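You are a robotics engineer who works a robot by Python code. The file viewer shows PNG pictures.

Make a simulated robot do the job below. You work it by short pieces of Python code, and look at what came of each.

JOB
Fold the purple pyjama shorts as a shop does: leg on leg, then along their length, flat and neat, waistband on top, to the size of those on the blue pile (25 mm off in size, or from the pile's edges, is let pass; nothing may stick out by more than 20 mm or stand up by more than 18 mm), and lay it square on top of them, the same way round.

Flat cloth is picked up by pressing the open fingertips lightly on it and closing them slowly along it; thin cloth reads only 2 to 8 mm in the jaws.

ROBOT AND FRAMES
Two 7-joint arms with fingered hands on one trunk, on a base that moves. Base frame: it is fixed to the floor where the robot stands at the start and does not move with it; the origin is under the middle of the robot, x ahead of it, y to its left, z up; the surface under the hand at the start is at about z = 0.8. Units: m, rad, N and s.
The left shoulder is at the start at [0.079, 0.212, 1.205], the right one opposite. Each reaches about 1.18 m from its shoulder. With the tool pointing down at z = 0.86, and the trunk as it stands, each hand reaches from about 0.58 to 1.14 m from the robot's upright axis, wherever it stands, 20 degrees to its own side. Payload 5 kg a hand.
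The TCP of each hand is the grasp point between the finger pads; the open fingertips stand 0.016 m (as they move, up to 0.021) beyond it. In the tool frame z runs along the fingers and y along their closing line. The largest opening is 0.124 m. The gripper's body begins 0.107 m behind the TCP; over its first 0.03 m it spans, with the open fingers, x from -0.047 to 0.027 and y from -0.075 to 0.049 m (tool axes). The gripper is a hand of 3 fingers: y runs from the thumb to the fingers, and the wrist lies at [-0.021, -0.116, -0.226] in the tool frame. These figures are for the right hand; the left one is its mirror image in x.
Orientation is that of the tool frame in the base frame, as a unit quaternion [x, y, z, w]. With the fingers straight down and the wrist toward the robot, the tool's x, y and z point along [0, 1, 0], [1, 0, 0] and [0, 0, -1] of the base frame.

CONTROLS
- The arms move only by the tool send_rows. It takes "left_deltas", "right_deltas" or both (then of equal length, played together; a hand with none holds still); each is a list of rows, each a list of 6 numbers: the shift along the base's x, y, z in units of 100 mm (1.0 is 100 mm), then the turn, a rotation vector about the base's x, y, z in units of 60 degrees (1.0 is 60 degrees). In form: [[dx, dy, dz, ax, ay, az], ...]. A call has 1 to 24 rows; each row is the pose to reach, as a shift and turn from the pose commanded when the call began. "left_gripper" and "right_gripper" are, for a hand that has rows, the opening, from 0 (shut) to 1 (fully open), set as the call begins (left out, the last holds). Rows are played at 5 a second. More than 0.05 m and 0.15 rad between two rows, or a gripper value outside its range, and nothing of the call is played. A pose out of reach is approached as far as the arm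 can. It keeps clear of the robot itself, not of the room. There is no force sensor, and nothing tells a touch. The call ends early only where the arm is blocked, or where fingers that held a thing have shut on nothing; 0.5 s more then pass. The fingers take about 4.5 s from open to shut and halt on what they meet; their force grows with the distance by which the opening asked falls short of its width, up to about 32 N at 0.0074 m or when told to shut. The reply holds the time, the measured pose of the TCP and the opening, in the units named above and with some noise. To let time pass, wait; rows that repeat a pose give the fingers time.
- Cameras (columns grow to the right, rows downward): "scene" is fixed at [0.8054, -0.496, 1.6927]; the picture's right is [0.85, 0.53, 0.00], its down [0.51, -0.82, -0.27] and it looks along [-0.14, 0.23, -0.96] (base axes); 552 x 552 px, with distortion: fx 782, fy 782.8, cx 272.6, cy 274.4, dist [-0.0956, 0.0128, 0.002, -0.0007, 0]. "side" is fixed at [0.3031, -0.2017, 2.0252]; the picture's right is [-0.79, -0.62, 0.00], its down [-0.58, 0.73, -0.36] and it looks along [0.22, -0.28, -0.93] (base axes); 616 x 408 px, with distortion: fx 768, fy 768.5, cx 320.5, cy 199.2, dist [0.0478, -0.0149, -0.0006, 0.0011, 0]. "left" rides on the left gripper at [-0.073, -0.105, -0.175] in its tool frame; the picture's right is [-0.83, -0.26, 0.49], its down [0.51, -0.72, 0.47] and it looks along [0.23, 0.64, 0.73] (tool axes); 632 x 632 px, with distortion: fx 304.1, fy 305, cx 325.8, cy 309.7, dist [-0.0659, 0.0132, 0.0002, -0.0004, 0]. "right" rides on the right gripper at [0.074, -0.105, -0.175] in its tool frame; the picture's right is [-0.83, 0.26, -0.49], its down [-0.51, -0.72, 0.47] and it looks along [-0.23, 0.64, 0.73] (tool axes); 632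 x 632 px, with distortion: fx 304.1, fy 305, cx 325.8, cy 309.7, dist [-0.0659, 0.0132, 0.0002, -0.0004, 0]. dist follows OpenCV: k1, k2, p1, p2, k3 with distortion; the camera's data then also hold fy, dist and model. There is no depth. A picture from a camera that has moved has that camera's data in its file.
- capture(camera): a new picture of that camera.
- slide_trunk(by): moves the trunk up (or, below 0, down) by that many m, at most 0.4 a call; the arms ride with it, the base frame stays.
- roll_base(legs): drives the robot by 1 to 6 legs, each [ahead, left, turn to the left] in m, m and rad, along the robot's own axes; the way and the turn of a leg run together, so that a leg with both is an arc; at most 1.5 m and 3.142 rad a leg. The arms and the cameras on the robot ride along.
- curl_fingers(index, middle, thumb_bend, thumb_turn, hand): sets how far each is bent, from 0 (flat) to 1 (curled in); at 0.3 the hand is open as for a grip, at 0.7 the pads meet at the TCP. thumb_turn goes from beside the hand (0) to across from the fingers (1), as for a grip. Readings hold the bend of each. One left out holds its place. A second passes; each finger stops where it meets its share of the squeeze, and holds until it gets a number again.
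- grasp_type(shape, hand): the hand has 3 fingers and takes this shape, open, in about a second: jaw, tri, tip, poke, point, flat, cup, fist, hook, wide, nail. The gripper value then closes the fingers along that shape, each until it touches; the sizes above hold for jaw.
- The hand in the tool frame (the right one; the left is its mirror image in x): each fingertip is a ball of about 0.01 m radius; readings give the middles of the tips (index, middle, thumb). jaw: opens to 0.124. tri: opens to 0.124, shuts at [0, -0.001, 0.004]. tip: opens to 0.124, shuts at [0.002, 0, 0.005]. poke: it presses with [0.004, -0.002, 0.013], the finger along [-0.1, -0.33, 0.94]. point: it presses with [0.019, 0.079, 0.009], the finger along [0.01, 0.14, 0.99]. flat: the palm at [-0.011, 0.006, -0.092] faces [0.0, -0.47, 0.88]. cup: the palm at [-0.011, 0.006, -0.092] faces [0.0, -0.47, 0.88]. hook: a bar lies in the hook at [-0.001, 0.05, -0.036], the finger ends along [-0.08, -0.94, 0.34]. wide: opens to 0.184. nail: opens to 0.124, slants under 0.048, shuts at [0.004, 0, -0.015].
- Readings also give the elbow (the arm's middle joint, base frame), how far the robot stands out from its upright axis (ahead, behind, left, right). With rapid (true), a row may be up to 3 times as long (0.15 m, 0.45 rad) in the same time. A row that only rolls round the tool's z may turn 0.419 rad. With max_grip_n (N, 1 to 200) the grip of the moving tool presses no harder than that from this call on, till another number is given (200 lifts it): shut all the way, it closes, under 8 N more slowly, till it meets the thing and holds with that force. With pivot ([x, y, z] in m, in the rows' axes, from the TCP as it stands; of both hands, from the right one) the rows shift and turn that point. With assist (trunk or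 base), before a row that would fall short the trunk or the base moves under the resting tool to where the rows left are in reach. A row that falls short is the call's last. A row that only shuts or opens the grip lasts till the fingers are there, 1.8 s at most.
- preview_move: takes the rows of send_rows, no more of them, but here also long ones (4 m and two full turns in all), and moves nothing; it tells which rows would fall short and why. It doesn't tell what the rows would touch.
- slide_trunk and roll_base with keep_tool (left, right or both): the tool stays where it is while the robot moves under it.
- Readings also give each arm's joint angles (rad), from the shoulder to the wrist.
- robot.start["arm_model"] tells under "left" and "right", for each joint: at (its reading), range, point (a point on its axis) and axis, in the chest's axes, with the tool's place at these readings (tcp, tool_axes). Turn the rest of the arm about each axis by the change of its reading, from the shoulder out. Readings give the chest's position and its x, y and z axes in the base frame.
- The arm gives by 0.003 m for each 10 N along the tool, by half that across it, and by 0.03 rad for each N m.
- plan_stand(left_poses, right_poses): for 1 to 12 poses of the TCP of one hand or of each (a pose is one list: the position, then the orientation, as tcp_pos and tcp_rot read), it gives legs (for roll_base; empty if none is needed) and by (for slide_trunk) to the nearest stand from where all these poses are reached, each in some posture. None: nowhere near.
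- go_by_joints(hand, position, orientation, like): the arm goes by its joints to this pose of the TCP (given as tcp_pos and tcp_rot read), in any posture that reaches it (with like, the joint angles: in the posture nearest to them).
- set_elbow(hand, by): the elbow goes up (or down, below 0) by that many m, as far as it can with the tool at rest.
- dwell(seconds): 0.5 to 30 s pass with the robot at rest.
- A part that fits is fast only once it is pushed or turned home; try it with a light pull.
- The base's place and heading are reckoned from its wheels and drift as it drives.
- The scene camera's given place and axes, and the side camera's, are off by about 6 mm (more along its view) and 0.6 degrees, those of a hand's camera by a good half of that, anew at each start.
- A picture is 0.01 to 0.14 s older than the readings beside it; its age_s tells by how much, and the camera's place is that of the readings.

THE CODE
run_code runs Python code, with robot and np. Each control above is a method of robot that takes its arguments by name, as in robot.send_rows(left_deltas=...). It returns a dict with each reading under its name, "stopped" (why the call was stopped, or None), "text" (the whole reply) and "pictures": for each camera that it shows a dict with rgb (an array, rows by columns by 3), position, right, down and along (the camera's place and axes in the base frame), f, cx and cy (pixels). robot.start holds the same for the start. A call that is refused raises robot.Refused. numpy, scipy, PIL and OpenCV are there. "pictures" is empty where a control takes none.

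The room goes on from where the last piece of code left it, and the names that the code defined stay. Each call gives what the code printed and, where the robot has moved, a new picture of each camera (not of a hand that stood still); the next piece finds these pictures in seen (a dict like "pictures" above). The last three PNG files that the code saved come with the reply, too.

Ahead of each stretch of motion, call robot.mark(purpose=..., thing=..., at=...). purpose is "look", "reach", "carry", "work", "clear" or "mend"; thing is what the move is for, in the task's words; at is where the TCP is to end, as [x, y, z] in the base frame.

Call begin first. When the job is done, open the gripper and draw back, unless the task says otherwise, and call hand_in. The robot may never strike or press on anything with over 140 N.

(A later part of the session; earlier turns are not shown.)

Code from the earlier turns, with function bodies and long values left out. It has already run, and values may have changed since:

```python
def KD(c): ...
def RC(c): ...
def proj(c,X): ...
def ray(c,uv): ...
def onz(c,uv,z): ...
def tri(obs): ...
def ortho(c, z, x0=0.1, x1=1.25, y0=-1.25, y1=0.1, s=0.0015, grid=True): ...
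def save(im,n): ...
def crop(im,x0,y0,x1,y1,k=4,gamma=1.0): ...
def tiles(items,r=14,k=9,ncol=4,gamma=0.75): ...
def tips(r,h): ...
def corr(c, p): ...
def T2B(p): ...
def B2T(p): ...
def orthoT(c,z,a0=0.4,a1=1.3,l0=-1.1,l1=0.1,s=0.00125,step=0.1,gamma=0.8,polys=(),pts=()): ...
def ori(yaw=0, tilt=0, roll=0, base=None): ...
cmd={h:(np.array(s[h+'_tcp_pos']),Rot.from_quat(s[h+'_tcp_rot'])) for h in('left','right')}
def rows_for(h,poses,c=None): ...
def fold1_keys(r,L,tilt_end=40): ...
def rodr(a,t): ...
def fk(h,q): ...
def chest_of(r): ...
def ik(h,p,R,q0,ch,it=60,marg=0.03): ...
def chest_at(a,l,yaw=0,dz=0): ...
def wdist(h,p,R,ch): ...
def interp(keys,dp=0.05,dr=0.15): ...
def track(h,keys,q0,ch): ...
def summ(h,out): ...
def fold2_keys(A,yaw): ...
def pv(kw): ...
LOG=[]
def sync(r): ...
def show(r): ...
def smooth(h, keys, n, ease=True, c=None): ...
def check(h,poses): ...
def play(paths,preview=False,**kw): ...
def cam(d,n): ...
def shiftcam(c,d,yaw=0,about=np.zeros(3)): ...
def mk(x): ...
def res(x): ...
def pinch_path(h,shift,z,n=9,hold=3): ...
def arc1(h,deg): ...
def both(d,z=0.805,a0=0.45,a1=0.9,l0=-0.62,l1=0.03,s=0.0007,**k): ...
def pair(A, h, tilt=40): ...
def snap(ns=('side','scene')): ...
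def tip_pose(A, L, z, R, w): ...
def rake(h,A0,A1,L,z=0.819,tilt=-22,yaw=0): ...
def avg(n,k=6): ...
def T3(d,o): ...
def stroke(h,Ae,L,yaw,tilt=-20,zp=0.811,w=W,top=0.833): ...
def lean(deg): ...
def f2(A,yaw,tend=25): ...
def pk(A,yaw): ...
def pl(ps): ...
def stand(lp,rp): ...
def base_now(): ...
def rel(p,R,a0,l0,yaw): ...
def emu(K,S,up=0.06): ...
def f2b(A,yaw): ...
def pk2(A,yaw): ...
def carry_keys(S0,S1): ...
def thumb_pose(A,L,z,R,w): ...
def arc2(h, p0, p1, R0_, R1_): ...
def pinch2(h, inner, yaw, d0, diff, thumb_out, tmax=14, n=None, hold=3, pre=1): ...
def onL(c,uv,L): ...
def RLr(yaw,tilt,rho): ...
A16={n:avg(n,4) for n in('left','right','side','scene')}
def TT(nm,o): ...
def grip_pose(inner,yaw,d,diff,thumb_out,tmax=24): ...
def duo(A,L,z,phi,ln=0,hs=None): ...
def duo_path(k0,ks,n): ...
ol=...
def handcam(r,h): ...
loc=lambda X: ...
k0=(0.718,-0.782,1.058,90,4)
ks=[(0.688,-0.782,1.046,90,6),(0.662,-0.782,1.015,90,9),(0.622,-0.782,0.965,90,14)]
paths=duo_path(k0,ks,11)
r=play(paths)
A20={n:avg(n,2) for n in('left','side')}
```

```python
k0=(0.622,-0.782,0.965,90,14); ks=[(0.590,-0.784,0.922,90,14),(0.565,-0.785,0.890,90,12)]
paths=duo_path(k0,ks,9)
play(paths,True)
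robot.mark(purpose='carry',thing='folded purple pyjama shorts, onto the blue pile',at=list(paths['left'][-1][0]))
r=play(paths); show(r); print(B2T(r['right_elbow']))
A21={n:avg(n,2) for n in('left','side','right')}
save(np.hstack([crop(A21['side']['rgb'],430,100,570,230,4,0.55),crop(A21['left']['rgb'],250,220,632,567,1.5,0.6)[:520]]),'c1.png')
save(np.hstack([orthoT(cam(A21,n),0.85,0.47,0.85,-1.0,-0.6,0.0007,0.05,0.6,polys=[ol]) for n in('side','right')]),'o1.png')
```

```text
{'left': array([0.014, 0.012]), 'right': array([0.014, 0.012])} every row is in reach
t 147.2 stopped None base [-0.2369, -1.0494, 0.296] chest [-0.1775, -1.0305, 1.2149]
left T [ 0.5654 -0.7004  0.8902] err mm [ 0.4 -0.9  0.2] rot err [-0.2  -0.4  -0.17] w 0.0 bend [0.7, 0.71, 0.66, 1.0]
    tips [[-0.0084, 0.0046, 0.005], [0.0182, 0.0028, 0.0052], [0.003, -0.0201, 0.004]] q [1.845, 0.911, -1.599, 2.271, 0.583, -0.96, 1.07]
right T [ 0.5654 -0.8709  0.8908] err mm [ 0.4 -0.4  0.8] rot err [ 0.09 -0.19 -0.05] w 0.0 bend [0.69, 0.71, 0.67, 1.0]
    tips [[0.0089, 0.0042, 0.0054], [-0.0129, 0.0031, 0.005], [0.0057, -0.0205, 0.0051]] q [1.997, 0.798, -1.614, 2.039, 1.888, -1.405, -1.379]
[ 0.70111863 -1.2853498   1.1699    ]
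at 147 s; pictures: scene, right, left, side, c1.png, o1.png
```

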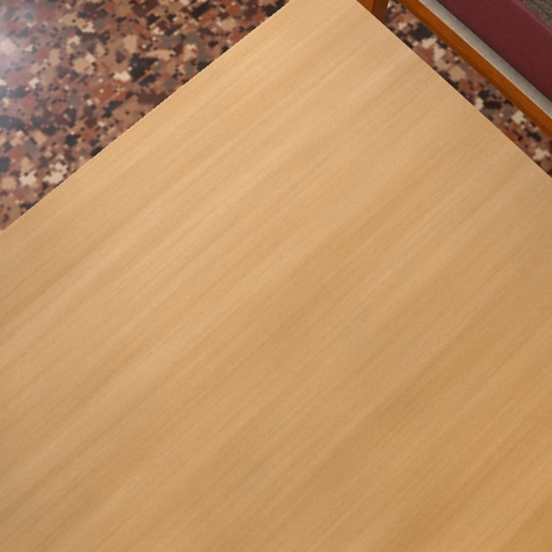

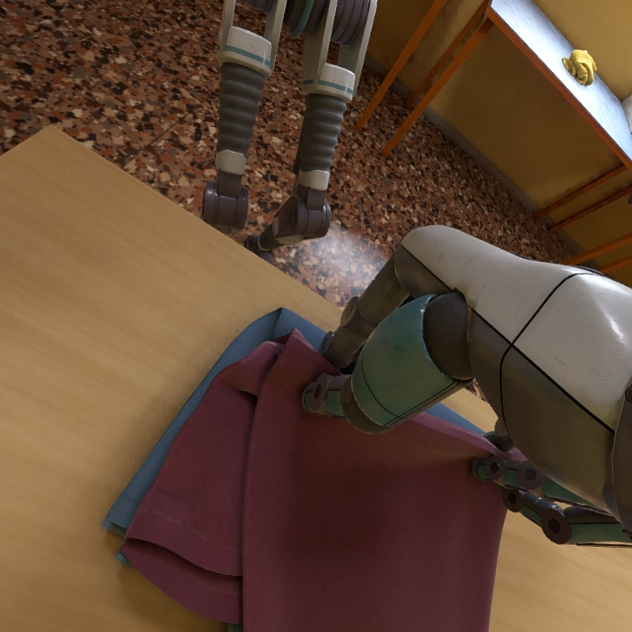

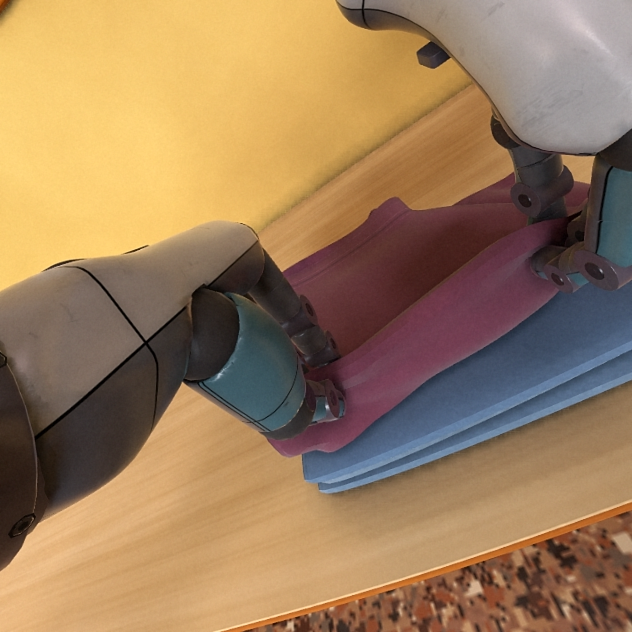

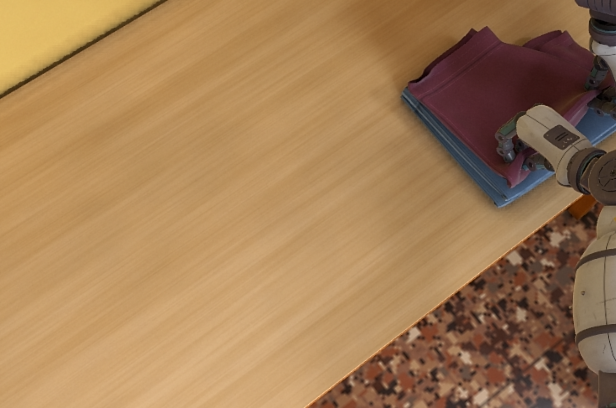

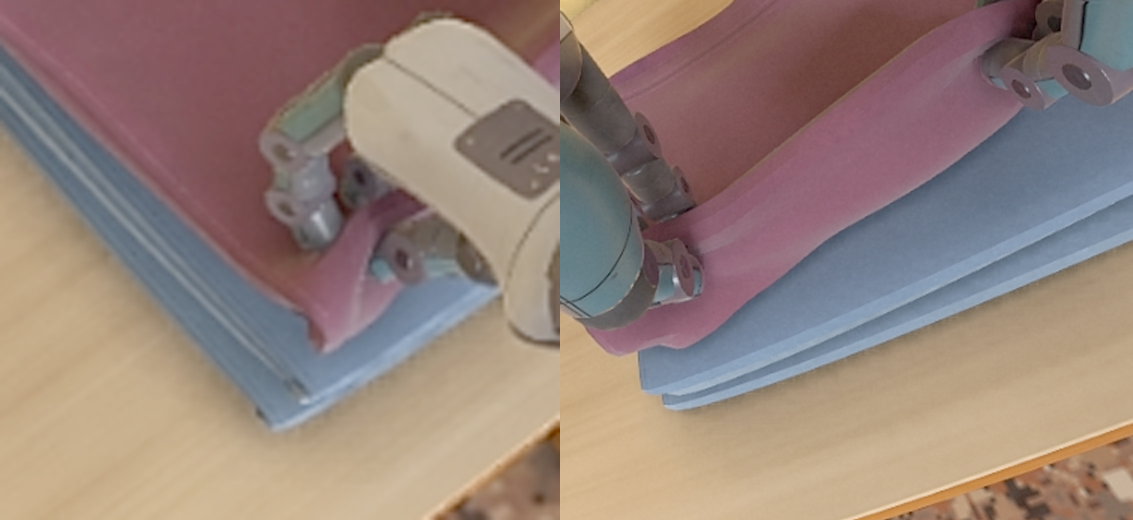

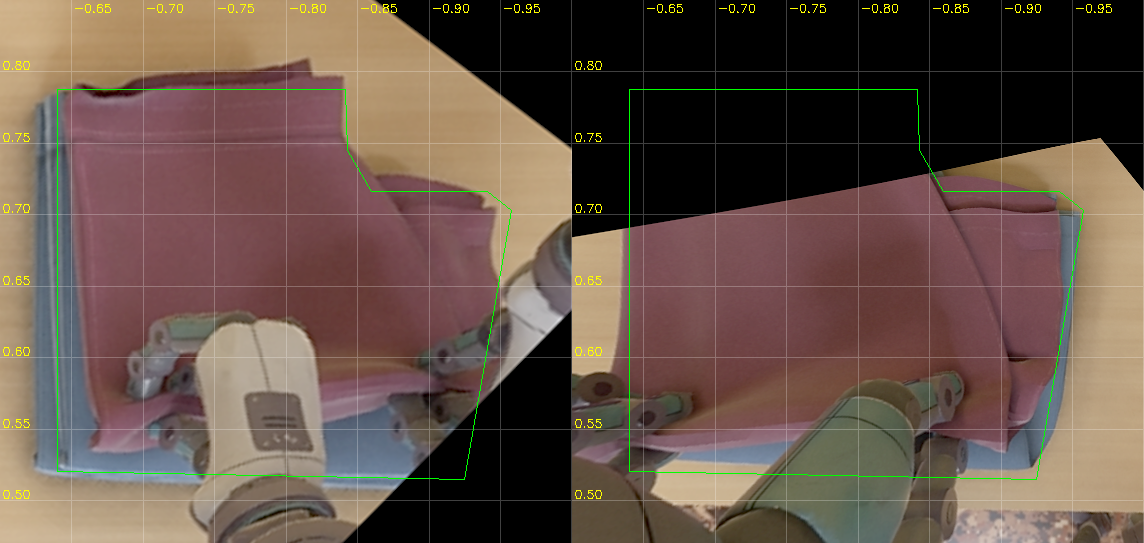

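```python
save(crop(A21['right']['rgb'],170,295,380,470,5,0.5),'c1.png')
save(crop(A21['left']['rgb'],440,190,632,360,5,0.55),'c2.png')
TT('pile near left top',[(A21,'left',(304,479)),(A20,'left',(374,589)),(A21,'side',(505,199.5))])
TT('pile near right top',[(A21,'right',(281,307.5)),(A20,'right',(283,284.5)),(A16,'left',(327.5,45.5))])
```

```text
pile near left top [ 0.5263 -0.647   0.8407] [(1.1, 0.8), (-1.4, -1.1), (0.2, -0.0)]
pile near right top [ 0.5169 -0.9202  0.8387] [(0.7, -1.4), (0.5, -1.1), (-1.3, 2.3)]
at 147 s; pictures: c1.png, c2.png
```

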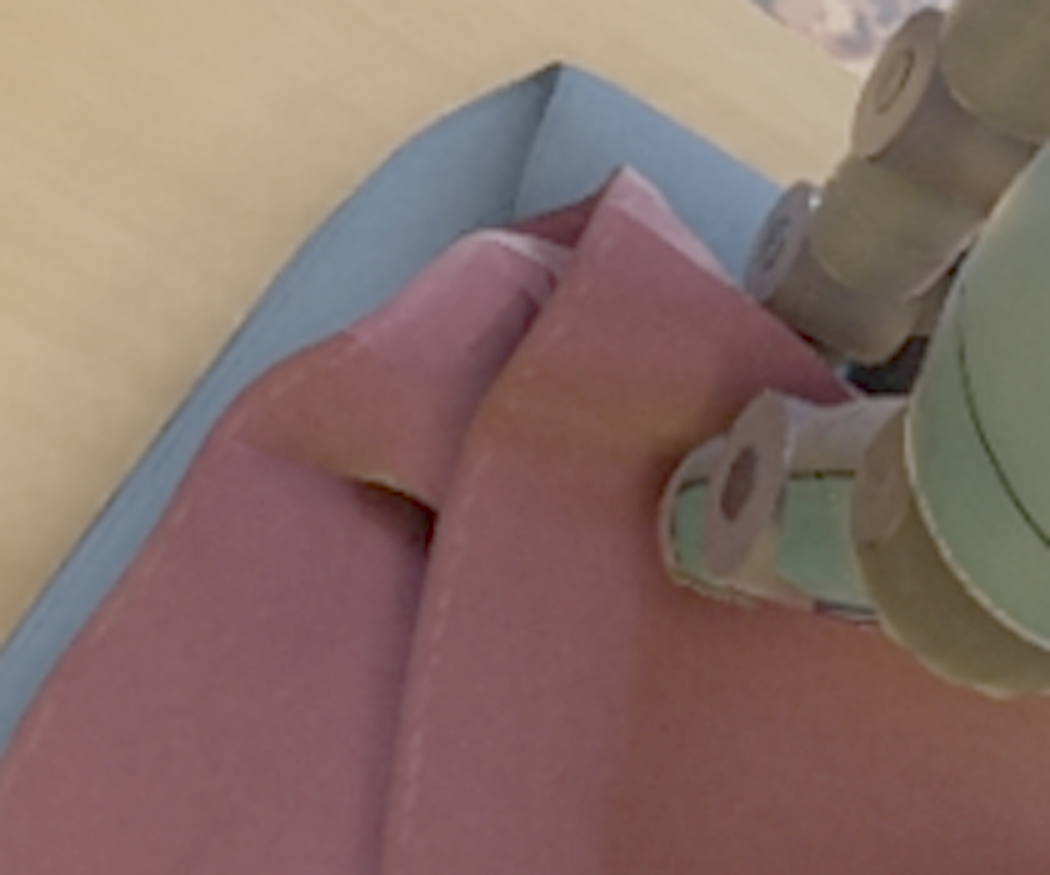

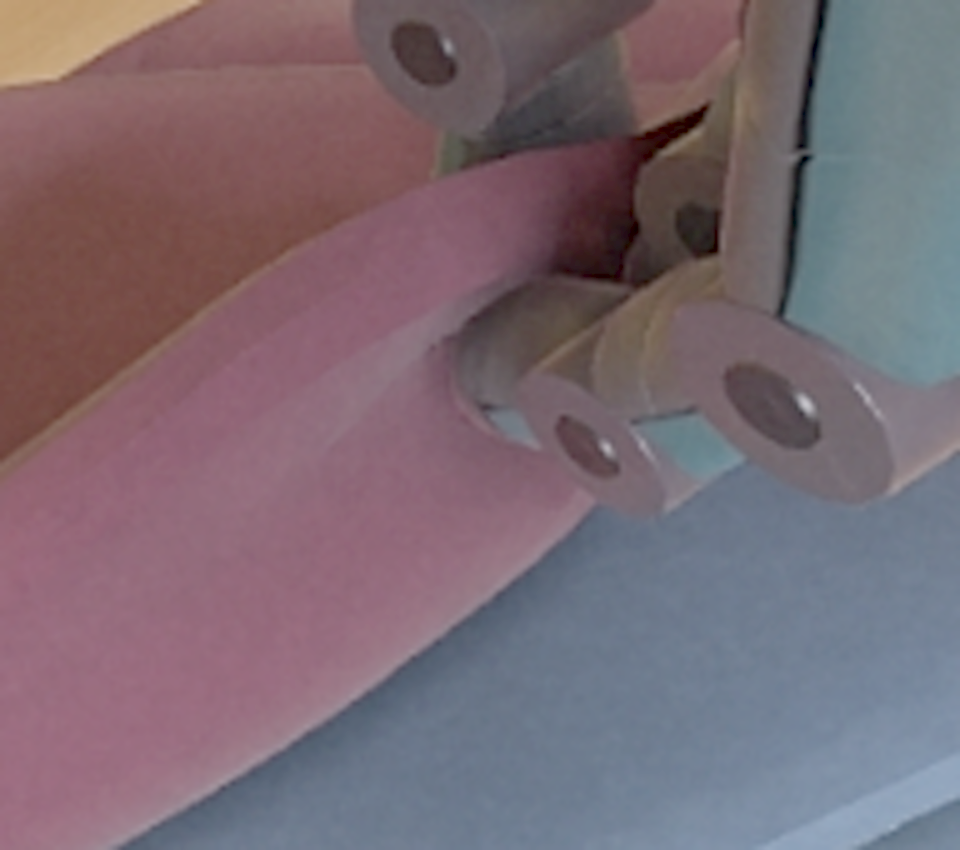

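```python
k0=(0.565,-0.785,0.890,90,12); ks=[(0.546,-0.785,0.887,87.8,18)]
paths=duo_path(k0,ks,6)
print([np.round(B2T(paths[h][-1][0]),3) for h in paths])
play(paths,True)
robot.mark(purpose='carry',thing='folded purple pyjama shorts, onto the blue pile',at=list(paths['left'][-1][0]))
r=play(paths); show(r); print(B2T(r['right_elbow']))
A22={n:avg(n,2) for n in('left','side','right')}
save(crop(A22['right']['rgb'],100,295,380,560,4,0.5),'c1.png')
save(np.hstack([orthoT(cam(A22,n),0.85,0.47,0.85,-1.0,-0.6,0.0007,0.05,0.6,polys=[ol]) for n in('side','right')]),'o1.png')
```

```text
[array([ 0.549, -0.7  ,  0.887]), array([ 0.543, -0.87 ,  0.887])]
{'left': array([0.004, 0.03 ]), 'right': array([0.006, 0.03 ])} every row is in reach
t 148.8 stopped None base [-0.2369, -1.0494, 0.296] chest [-0.1773, -1.0303, 1.2149]
left T [ 0.5493 -0.7004  0.8879] err mm [-0.  -0.8  0.9] rot err [ 0.21 -0.16  0.16] w 0.0 bend [0.69, 0.71, 0.66, 1.0]
    tips [[-0.0084, 0.0046, 0.005], [0.0182, 0.0028, 0.0052], [0.003, -0.0201, 0.004]] q [1.772, 0.977, -1.585, 2.327, 0.424, -0.883, 1.1]
right T [ 0.5431 -0.8703  0.8876] err mm [0.4 0.1 0.6] rot err [0.09 0.23 0.14] w 0.0 bend [0.69, 0.71, 0.67, 1.0]
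    tips [[0.0089, 0.0042, 0.0054], [-0.0129, 0.0031, 0.005], [0.0057, -0.0205, 0.0051]] q [2.011, 0.778, -1.637, 2.129, 1.773, -1.377, -1.225]
[ 0.70253193 -1.27573614  1.174     ]
at 149 s; pictures: scene, right, left, side, c1.png, o1.png
```

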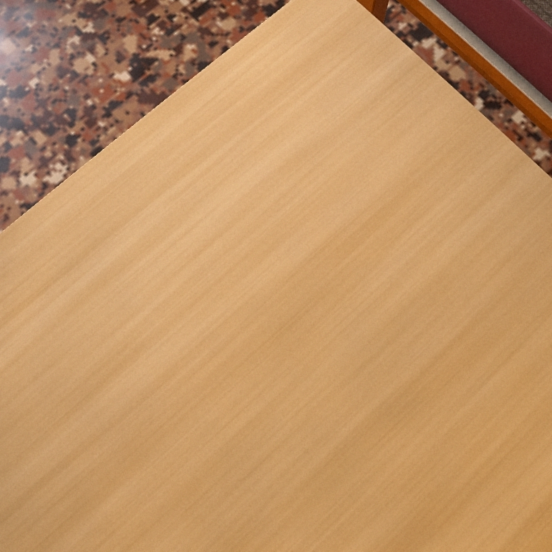

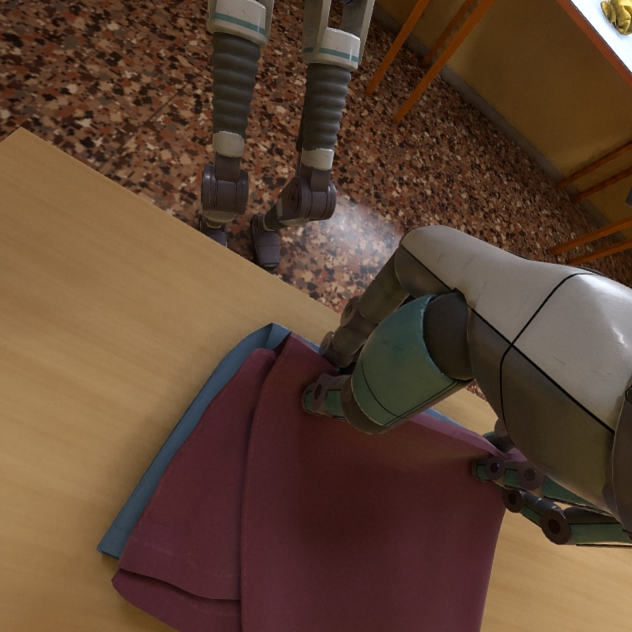

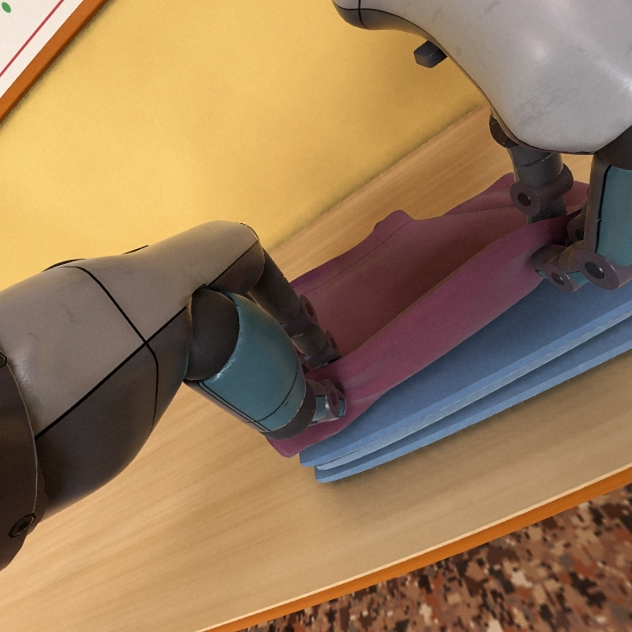

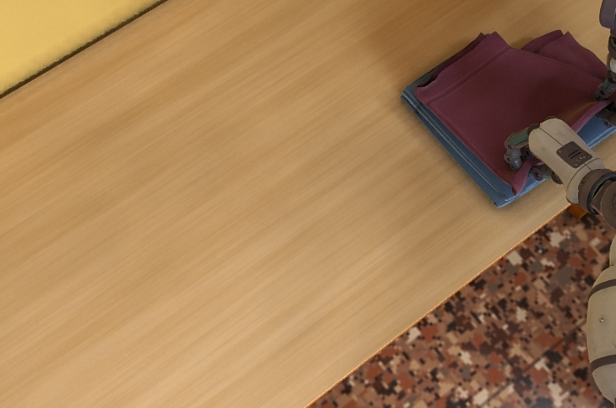

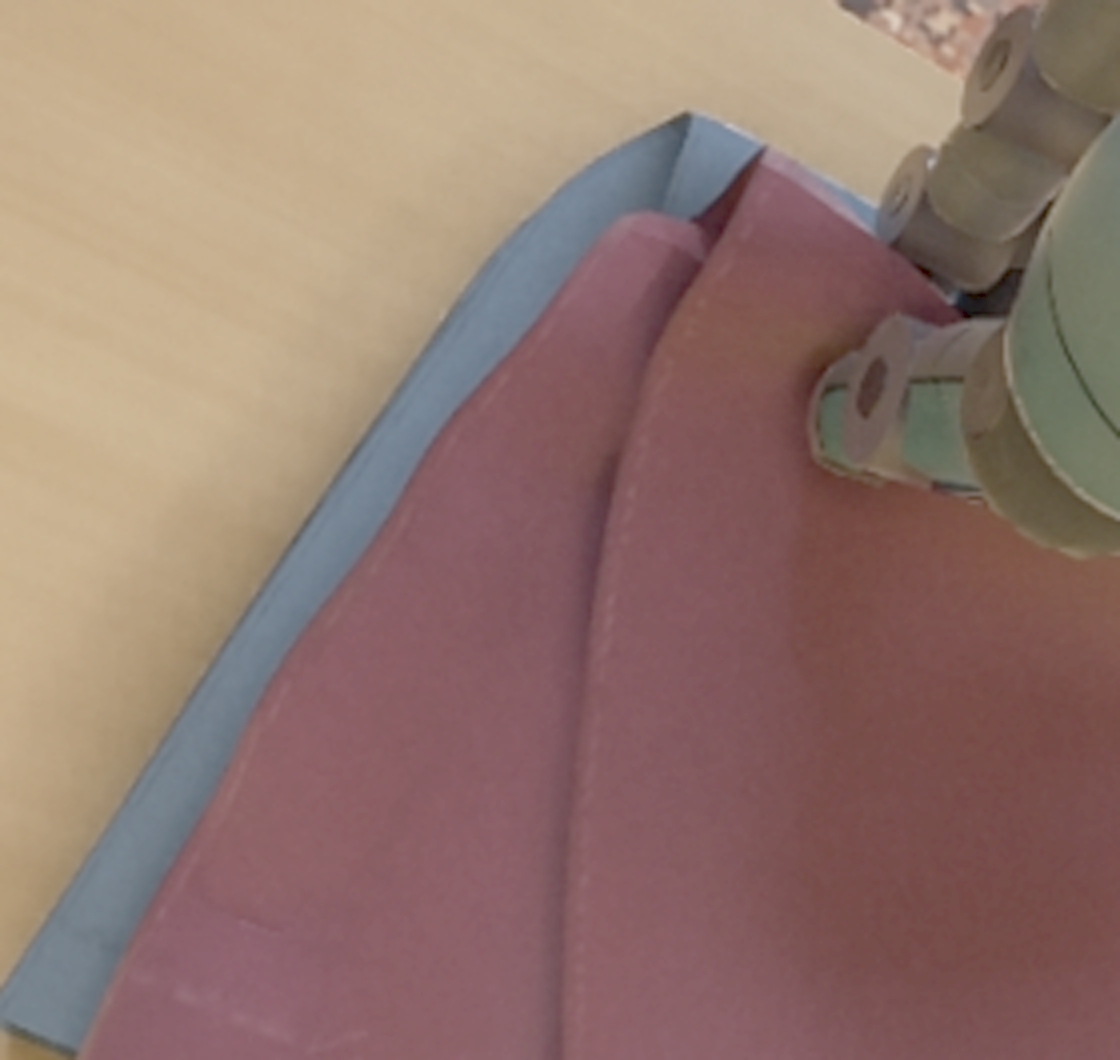

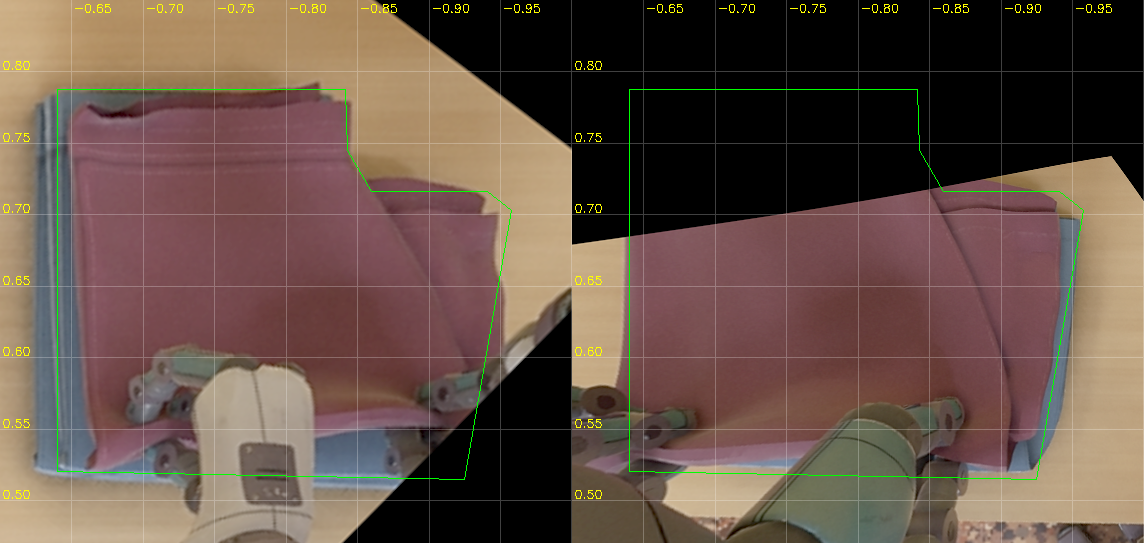

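```python
print({k:(B2T(v[0]) ) for k,v in cmd.items()})
```

```text
{'left': array([ 0.54928216, -0.69956302,  0.887     ]), 'right': array([ 0.54271784, -0.87043698,  0.887     ])}
at 149 s; pictures: none, as the robot has not moved
```

```python
C0={n:avg(n) for n in('side','left','right')}
r=LOG[-1]; show(r)
for h in('left','right'): print(h,np.round(B2T(tips(r,h)),4))
save(np.hstack([crop(C0['left']['rgb'],0,0,632,632,1.3,0.8),crop(C0['right']['rgb'],0,0,632,632,1.3,0.8)]),'a.png')
save(orthoT(cam(C0,'side'),0.85,0.42,0.9,-1.05,-0.55,0.0006,0.05,0.8,polys=[ol]),'b.png')
save(crop(C0['side']['rgb'],0,0,616,408,2,0.8),'c.png')
```

```text
t 148.8 stopped None base [-0.2369, -1.0494, 0.296] chest [-0.1773, -1.0303, 1.2149]
left T [ 0.5493 -0.7004  0.8879] err mm [-0.  -0.8  0.9] rot err [ 0.21 -0.16  0.16] w 0.0 bend [0.69, 0.71, 0.66, 1.0]
    tips [[-0.0084, 0.0046, 0.005], [0.0182, 0.0028, 0.0052], [0.003, -0.0201, 0.004]] q [1.772, 0.977, -1.585, 2.327, 0.424, -0.883, 1.1]
right T [ 0.5431 -0.8703  0.8876] err mm [0.4 0.1 0.6] rot err [0.09 0.23 0.14] w 0.0 bend [0.69, 0.71, 0.67, 1.0]
    tips [[0.0089, 0.0042, 0.0054], [-0.0129, 0.0031, 0.005], [0.0057, -0.0205, 0.0051]] q [2.011, 0.778, -1.637, 2.129, 1.773, -1.377, -1.225]
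left [[ 0.5549 -0.709   0.8845]
 [ 0.5542 -0.6823  0.8839]
 [ 0.5315 -0.6967  0.8778]]
right [[ 0.5404 -0.8791  0.8812]
 [ 0.5421 -0.8574  0.8819]
 [ 0.564  -0.8768  0.889 ]]
at 149 s; pictures: a.png, b.png, c.png
```

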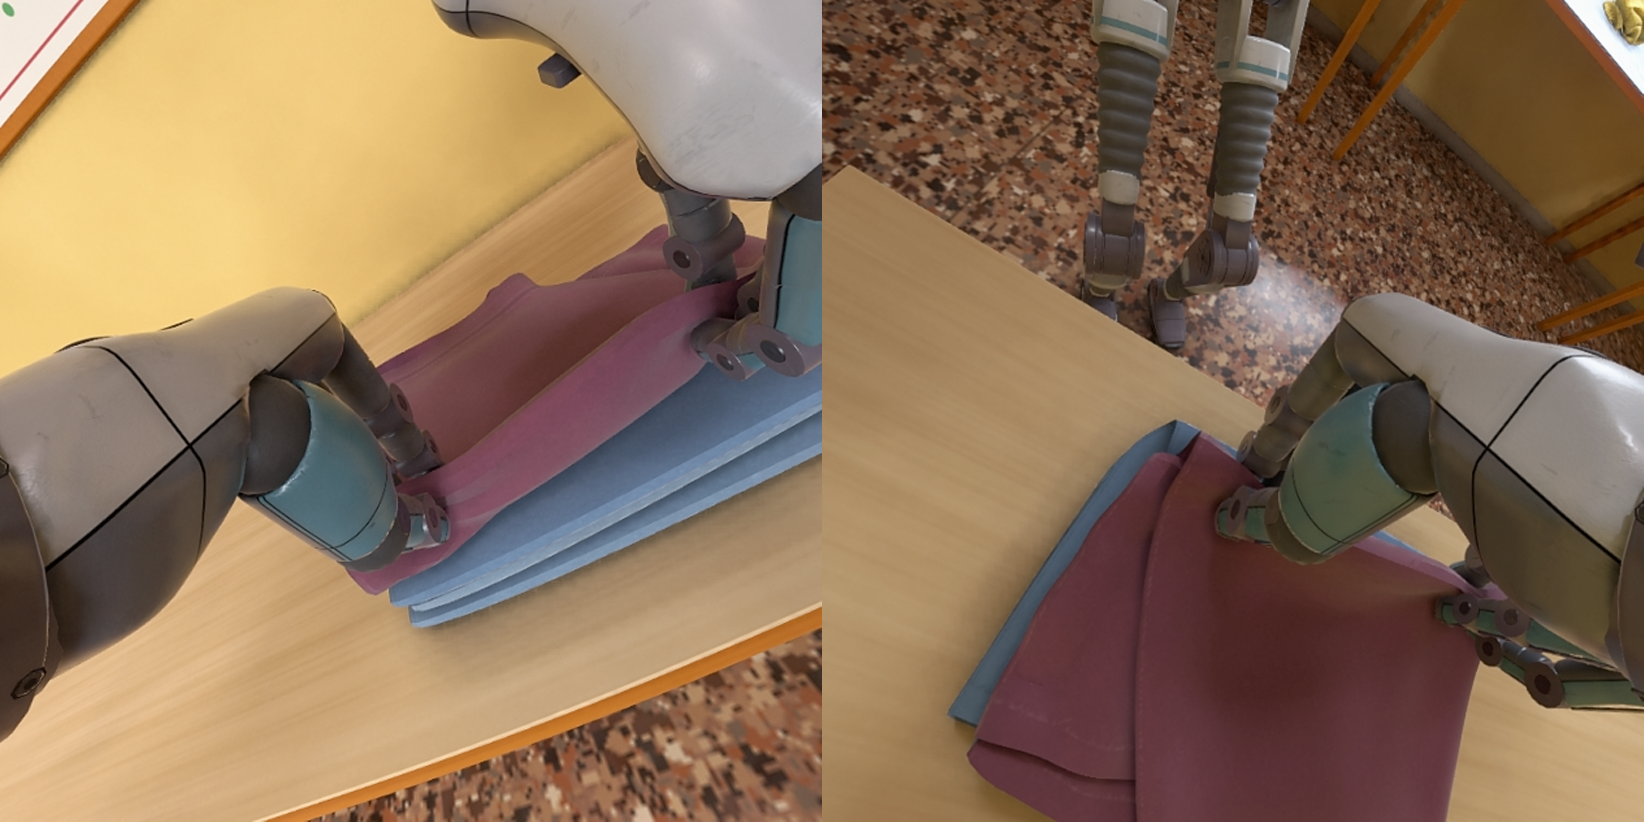

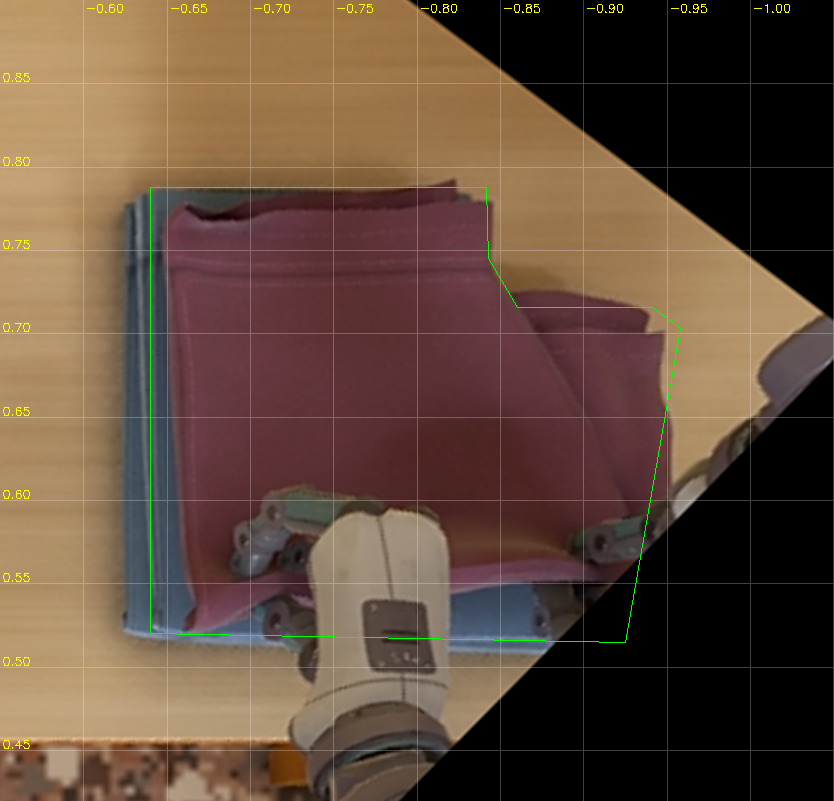

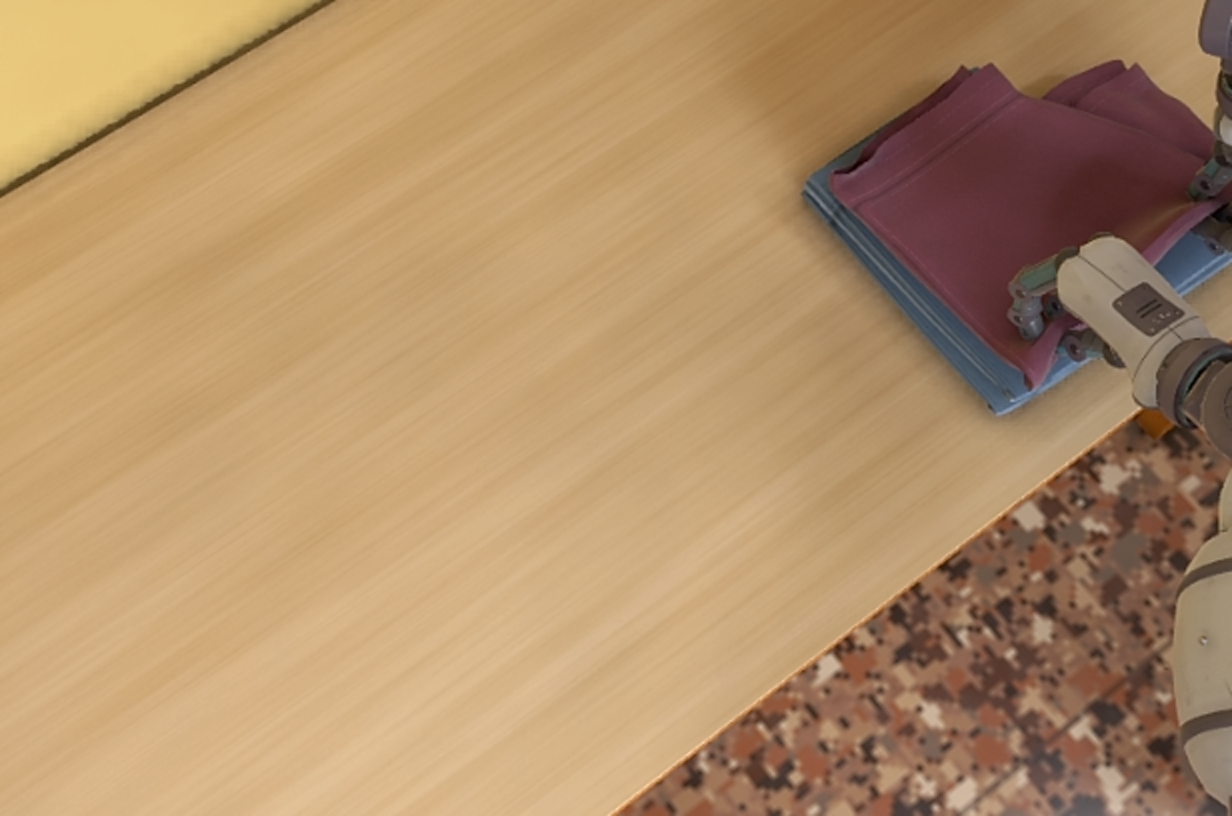

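```python
save(crop(C0['left']['rgb'],250,180,632,500,3.5,0.7),'a.png')
save(crop(C0['right']['rgb'],80,300,560,632,3,0.65),'b.png')
save(crop(C0['side']['rgb'],390,20,616,220,6,0.7),'c.png')
for n in('left','right'): print(n,np.round(B2T(np.array(C0[n]['position'])),3))
```

```text
left [ 0.393 -0.768  1.02 ]
right [ 0.588 -0.946  1.086]
at 149 s; pictures: a.png, b.png, c.png
```

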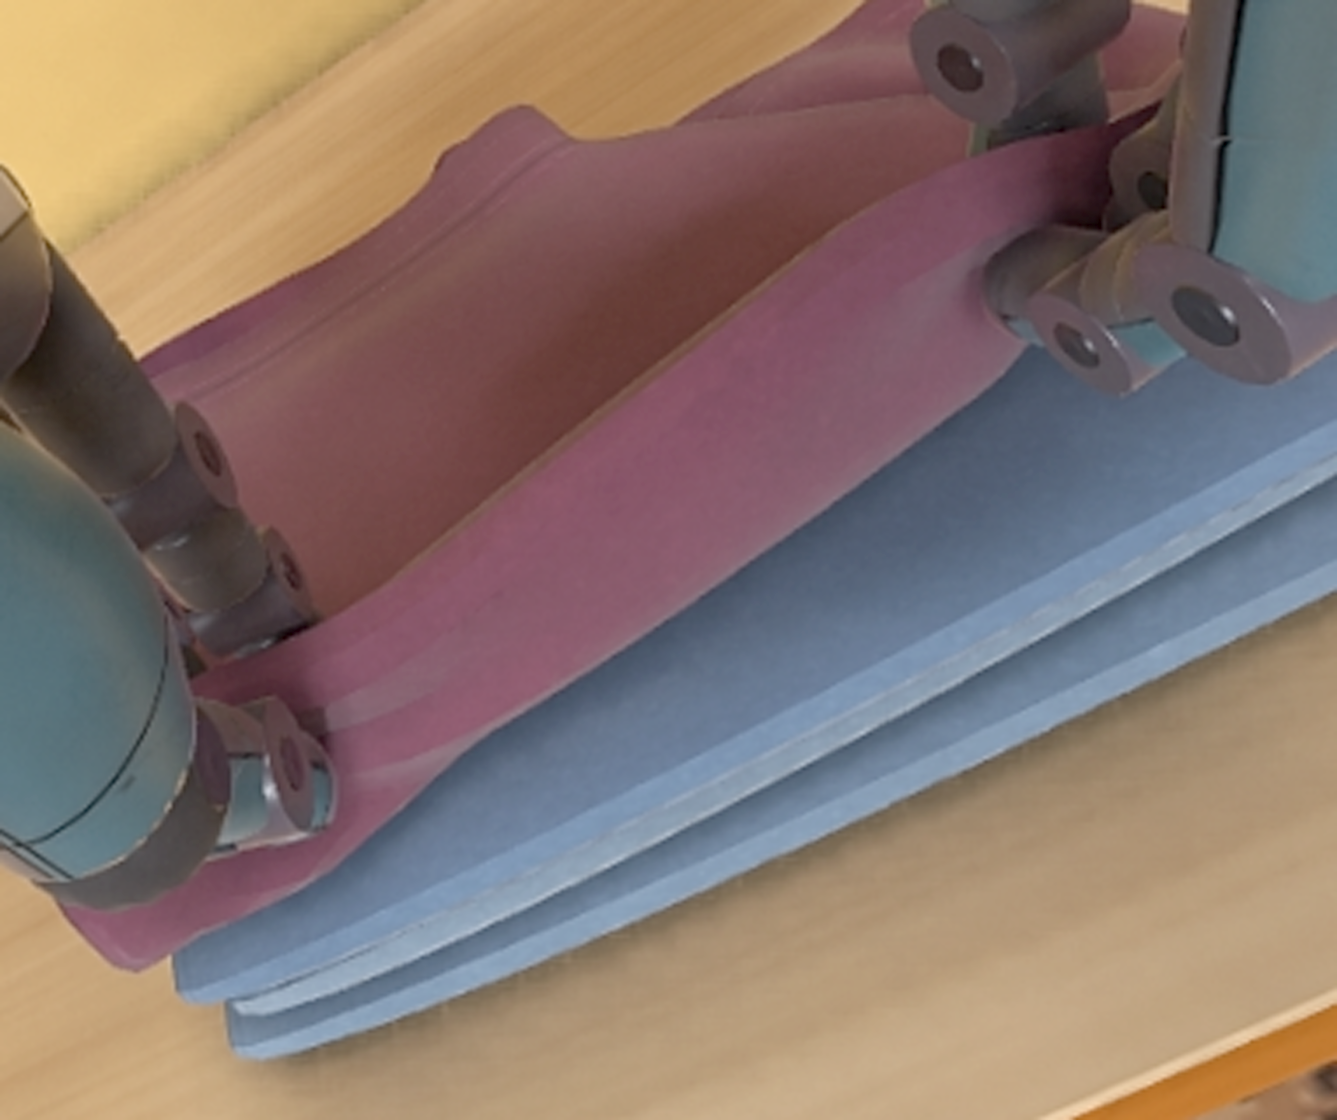

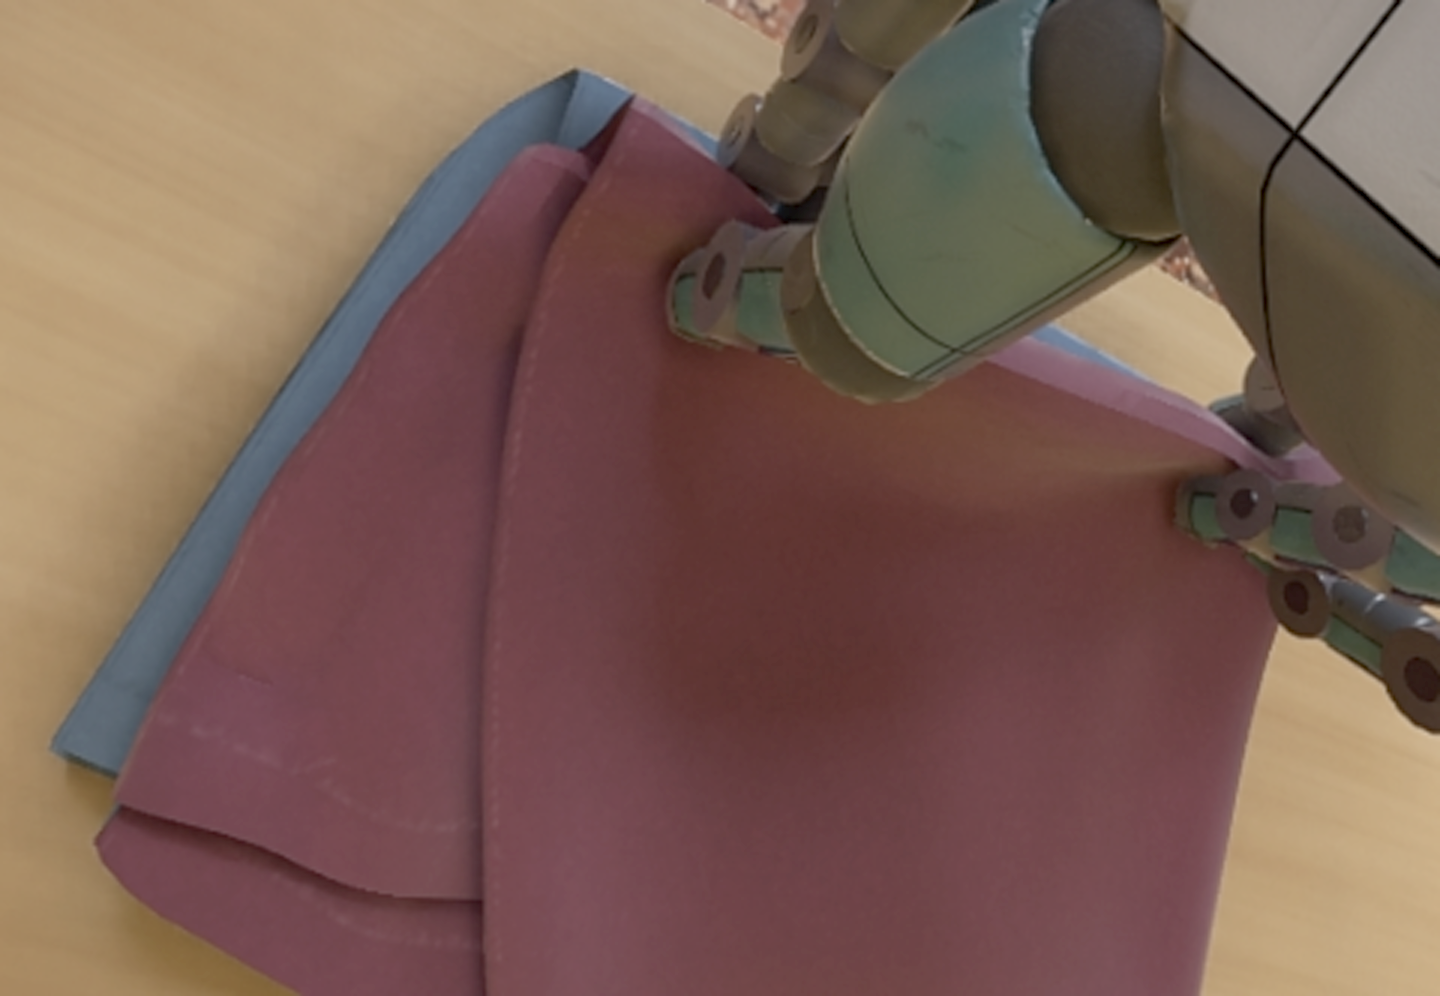

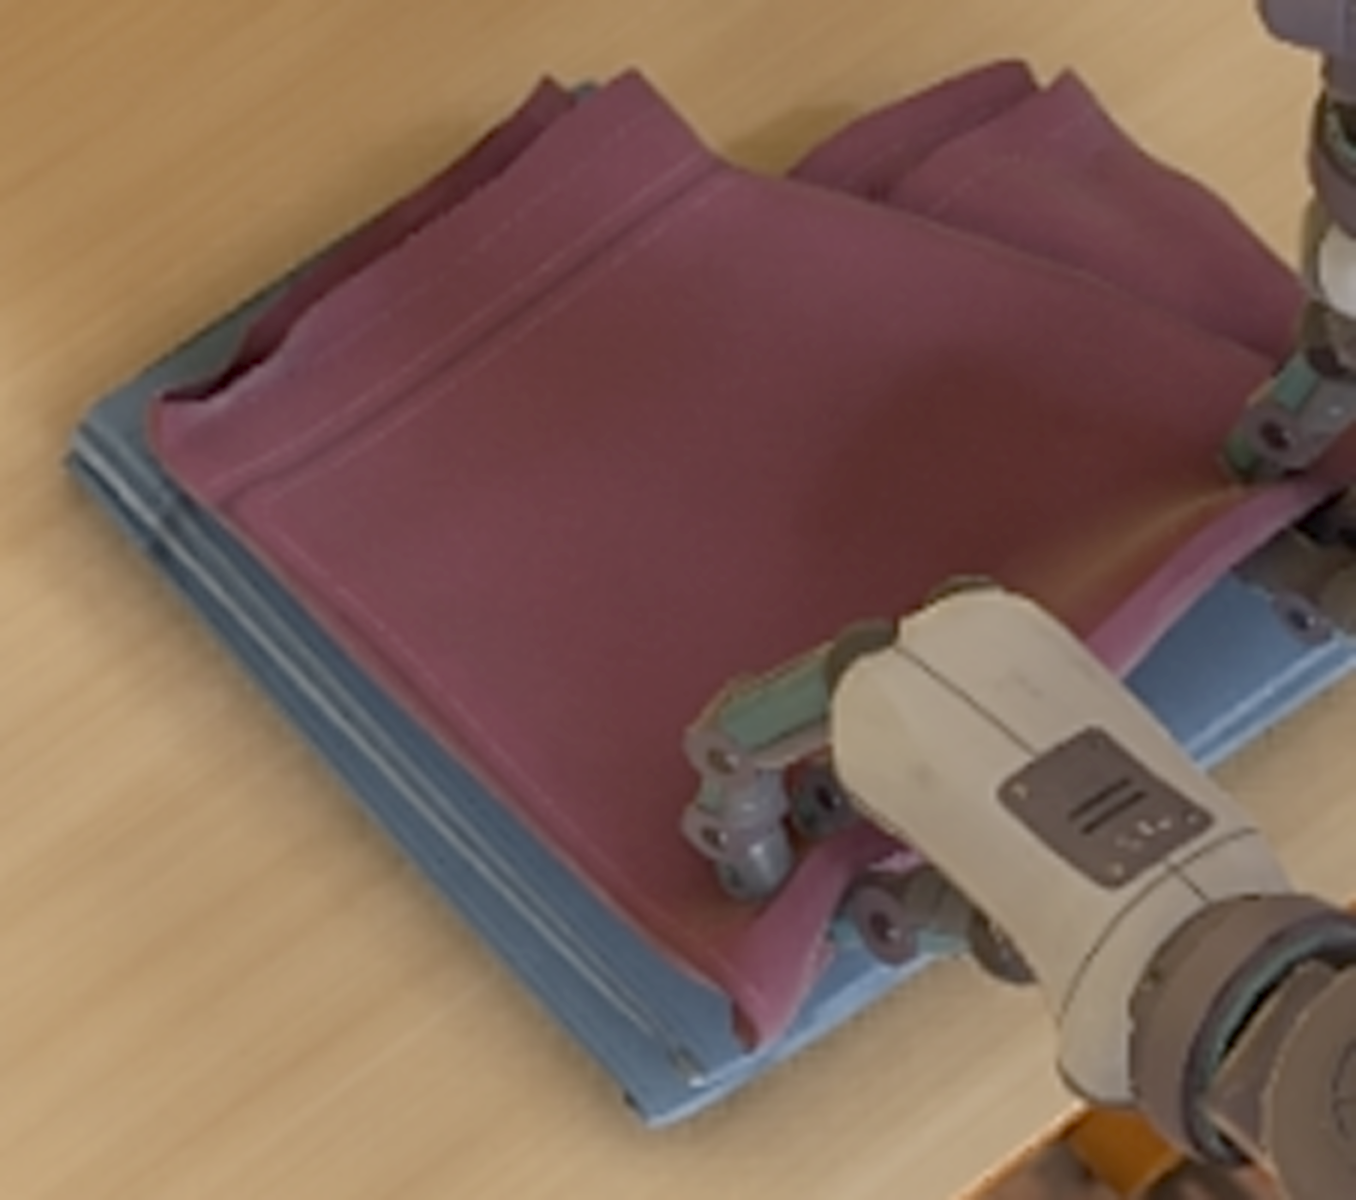

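```python
k0=(0.546,-0.785,0.887,87.8,18)
ks=[(0.546,-0.785,0.884,87.8,20),(0.546,-0.785,0.884,87.8,20),(0.546,-0.785,0.884,87.8,20),(0.545,-0.785,0.885,87.8,20),(0.544,-0.785,0.887,87.8,20),(0.542,-0.785,0.891,87.8,19),(0.539,-0.785,0.897,87.8,18),(0.536,-0.785,0.905,87.8,16),(0.534,-0.785,0.915,87.8,14),(0.533,-0.785,0.926,87.8,12),(0.534,-0.785,0.937,87.8,10),(0.536,-0.785,0.946,87.8,9),(0.538,-0.785,0.952,87.8,8),(0.54,-0.785,0.955,87.8,8)]
P={h:[duo(*x)[h] for x in ks] for h in('left','right')}
play(P,True)
print([ (j['range']) for j in robot.start['arm_model']['left']['joints']] if 'joints' in robot.start['arm_model']['left'] else robot.start['arm_model']['left'].keys())
```

```text
{'left': array([0.011, 0.035]), 'right': array([0.011, 0.035])} every row is in reach
dict_keys(['at', 'range', 'point', 'axis', 'slides', 'tcp', 'tool_axes'])
at 149 s; pictures: scene, side
```

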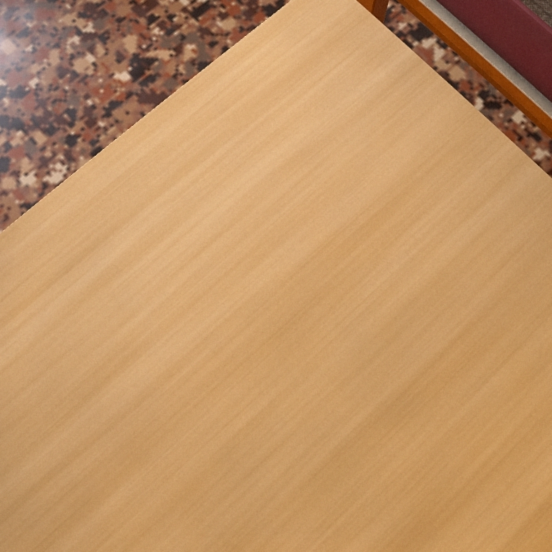

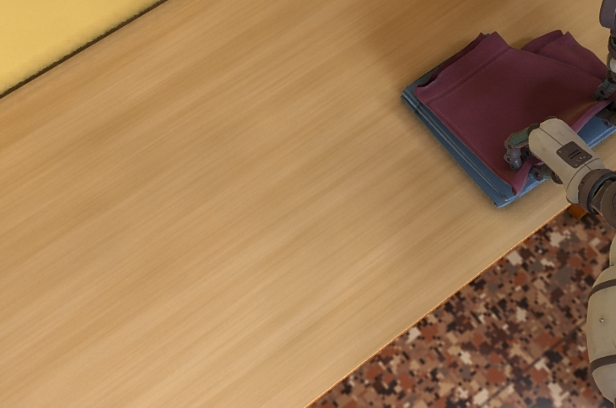

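```python
ks=[(0.5455,-0.785,0.886,87.8,18.5),(0.545,-0.785,0.885,87.8,19),(0.5445,-0.785,0.8845,87.8,19.5),(0.544,-0.785,0.884,87.8,20),(0.543,-0.785,0.884,87.8,20),(0.542,-0.785,0.885,87.8,19.5),(0.541,-0.785,0.886,87.8,19),(0.540,-0.785,0.888,87.8,18)]
P={h:[duo(*x)[h] for x in ks] for h in('left','right')}
robot.mark(purpose='clear',thing='purple pyjama shorts',at=[float(x) for x in P['right'][-1][0]])
r=play(P,left_gripper=0.42,right_gripper=0.42); show(r)
C1={n:avg(n) for n in('side','left','right')}
save(crop(C1['left']['rgb'],200,150,632,520,3,0.7),'a.png')
save(crop(C1['right']['rgb'],80,300,560,632,3,0.65),'b.png')
save(crop(C1['side']['rgb'],390,20,616,220,6,0.7),'c.png')
for h in('left','right'): print(h,np.round(B2T(tips(r,h)),4))
```

```text
t 150.8 stopped None base [-0.2369, -1.0494, 0.296] chest [-0.1773, -1.0307, 1.2149]
left T [ 0.5437 -0.7007  0.8881] err mm [ 0.4 -1.1  0.1] rot err [-0.    0.06 -0.2 ] w 0.0536 bend [0.53, 0.53, 0.52, 1.0]
    tips [[-0.0078, 0.0348, 0.0051], [0.0159, 0.0354, 0.0049], [-0.001, -0.0373, 0.0031]] q [1.77, 0.99, -1.581, 2.335, 0.436, -0.874, 1.087]
right T [ 0.5379 -0.8713  0.8877] err mm [ 1.2 -0.9 -0.3] rot err [ 0.12 -0.09  0.15] w 0.0532 bend [0.53, 0.53, 0.52, 1.0]
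    tips [[0.0081, 0.0364, 0.0051], [-0.0152, 0.0362, 0.0043], [-0.0001, -0.0368, 0.0032]] q [2.007, 0.777, -1.634, 2.142, 1.765, -1.375, -1.21]
left [[ 0.578  -0.7099  0.894 ]
 [ 0.5795 -0.6863  0.8943]
 [ 0.5091 -0.7002  0.8737]]
right [[ 0.5046 -0.8782  0.8715]
 [ 0.5054 -0.8549  0.8724]
 [ 0.5738 -0.8726  0.8961]]
at 151 s; pictures: scene, right, left, side, a.png, b.png, c.png
```

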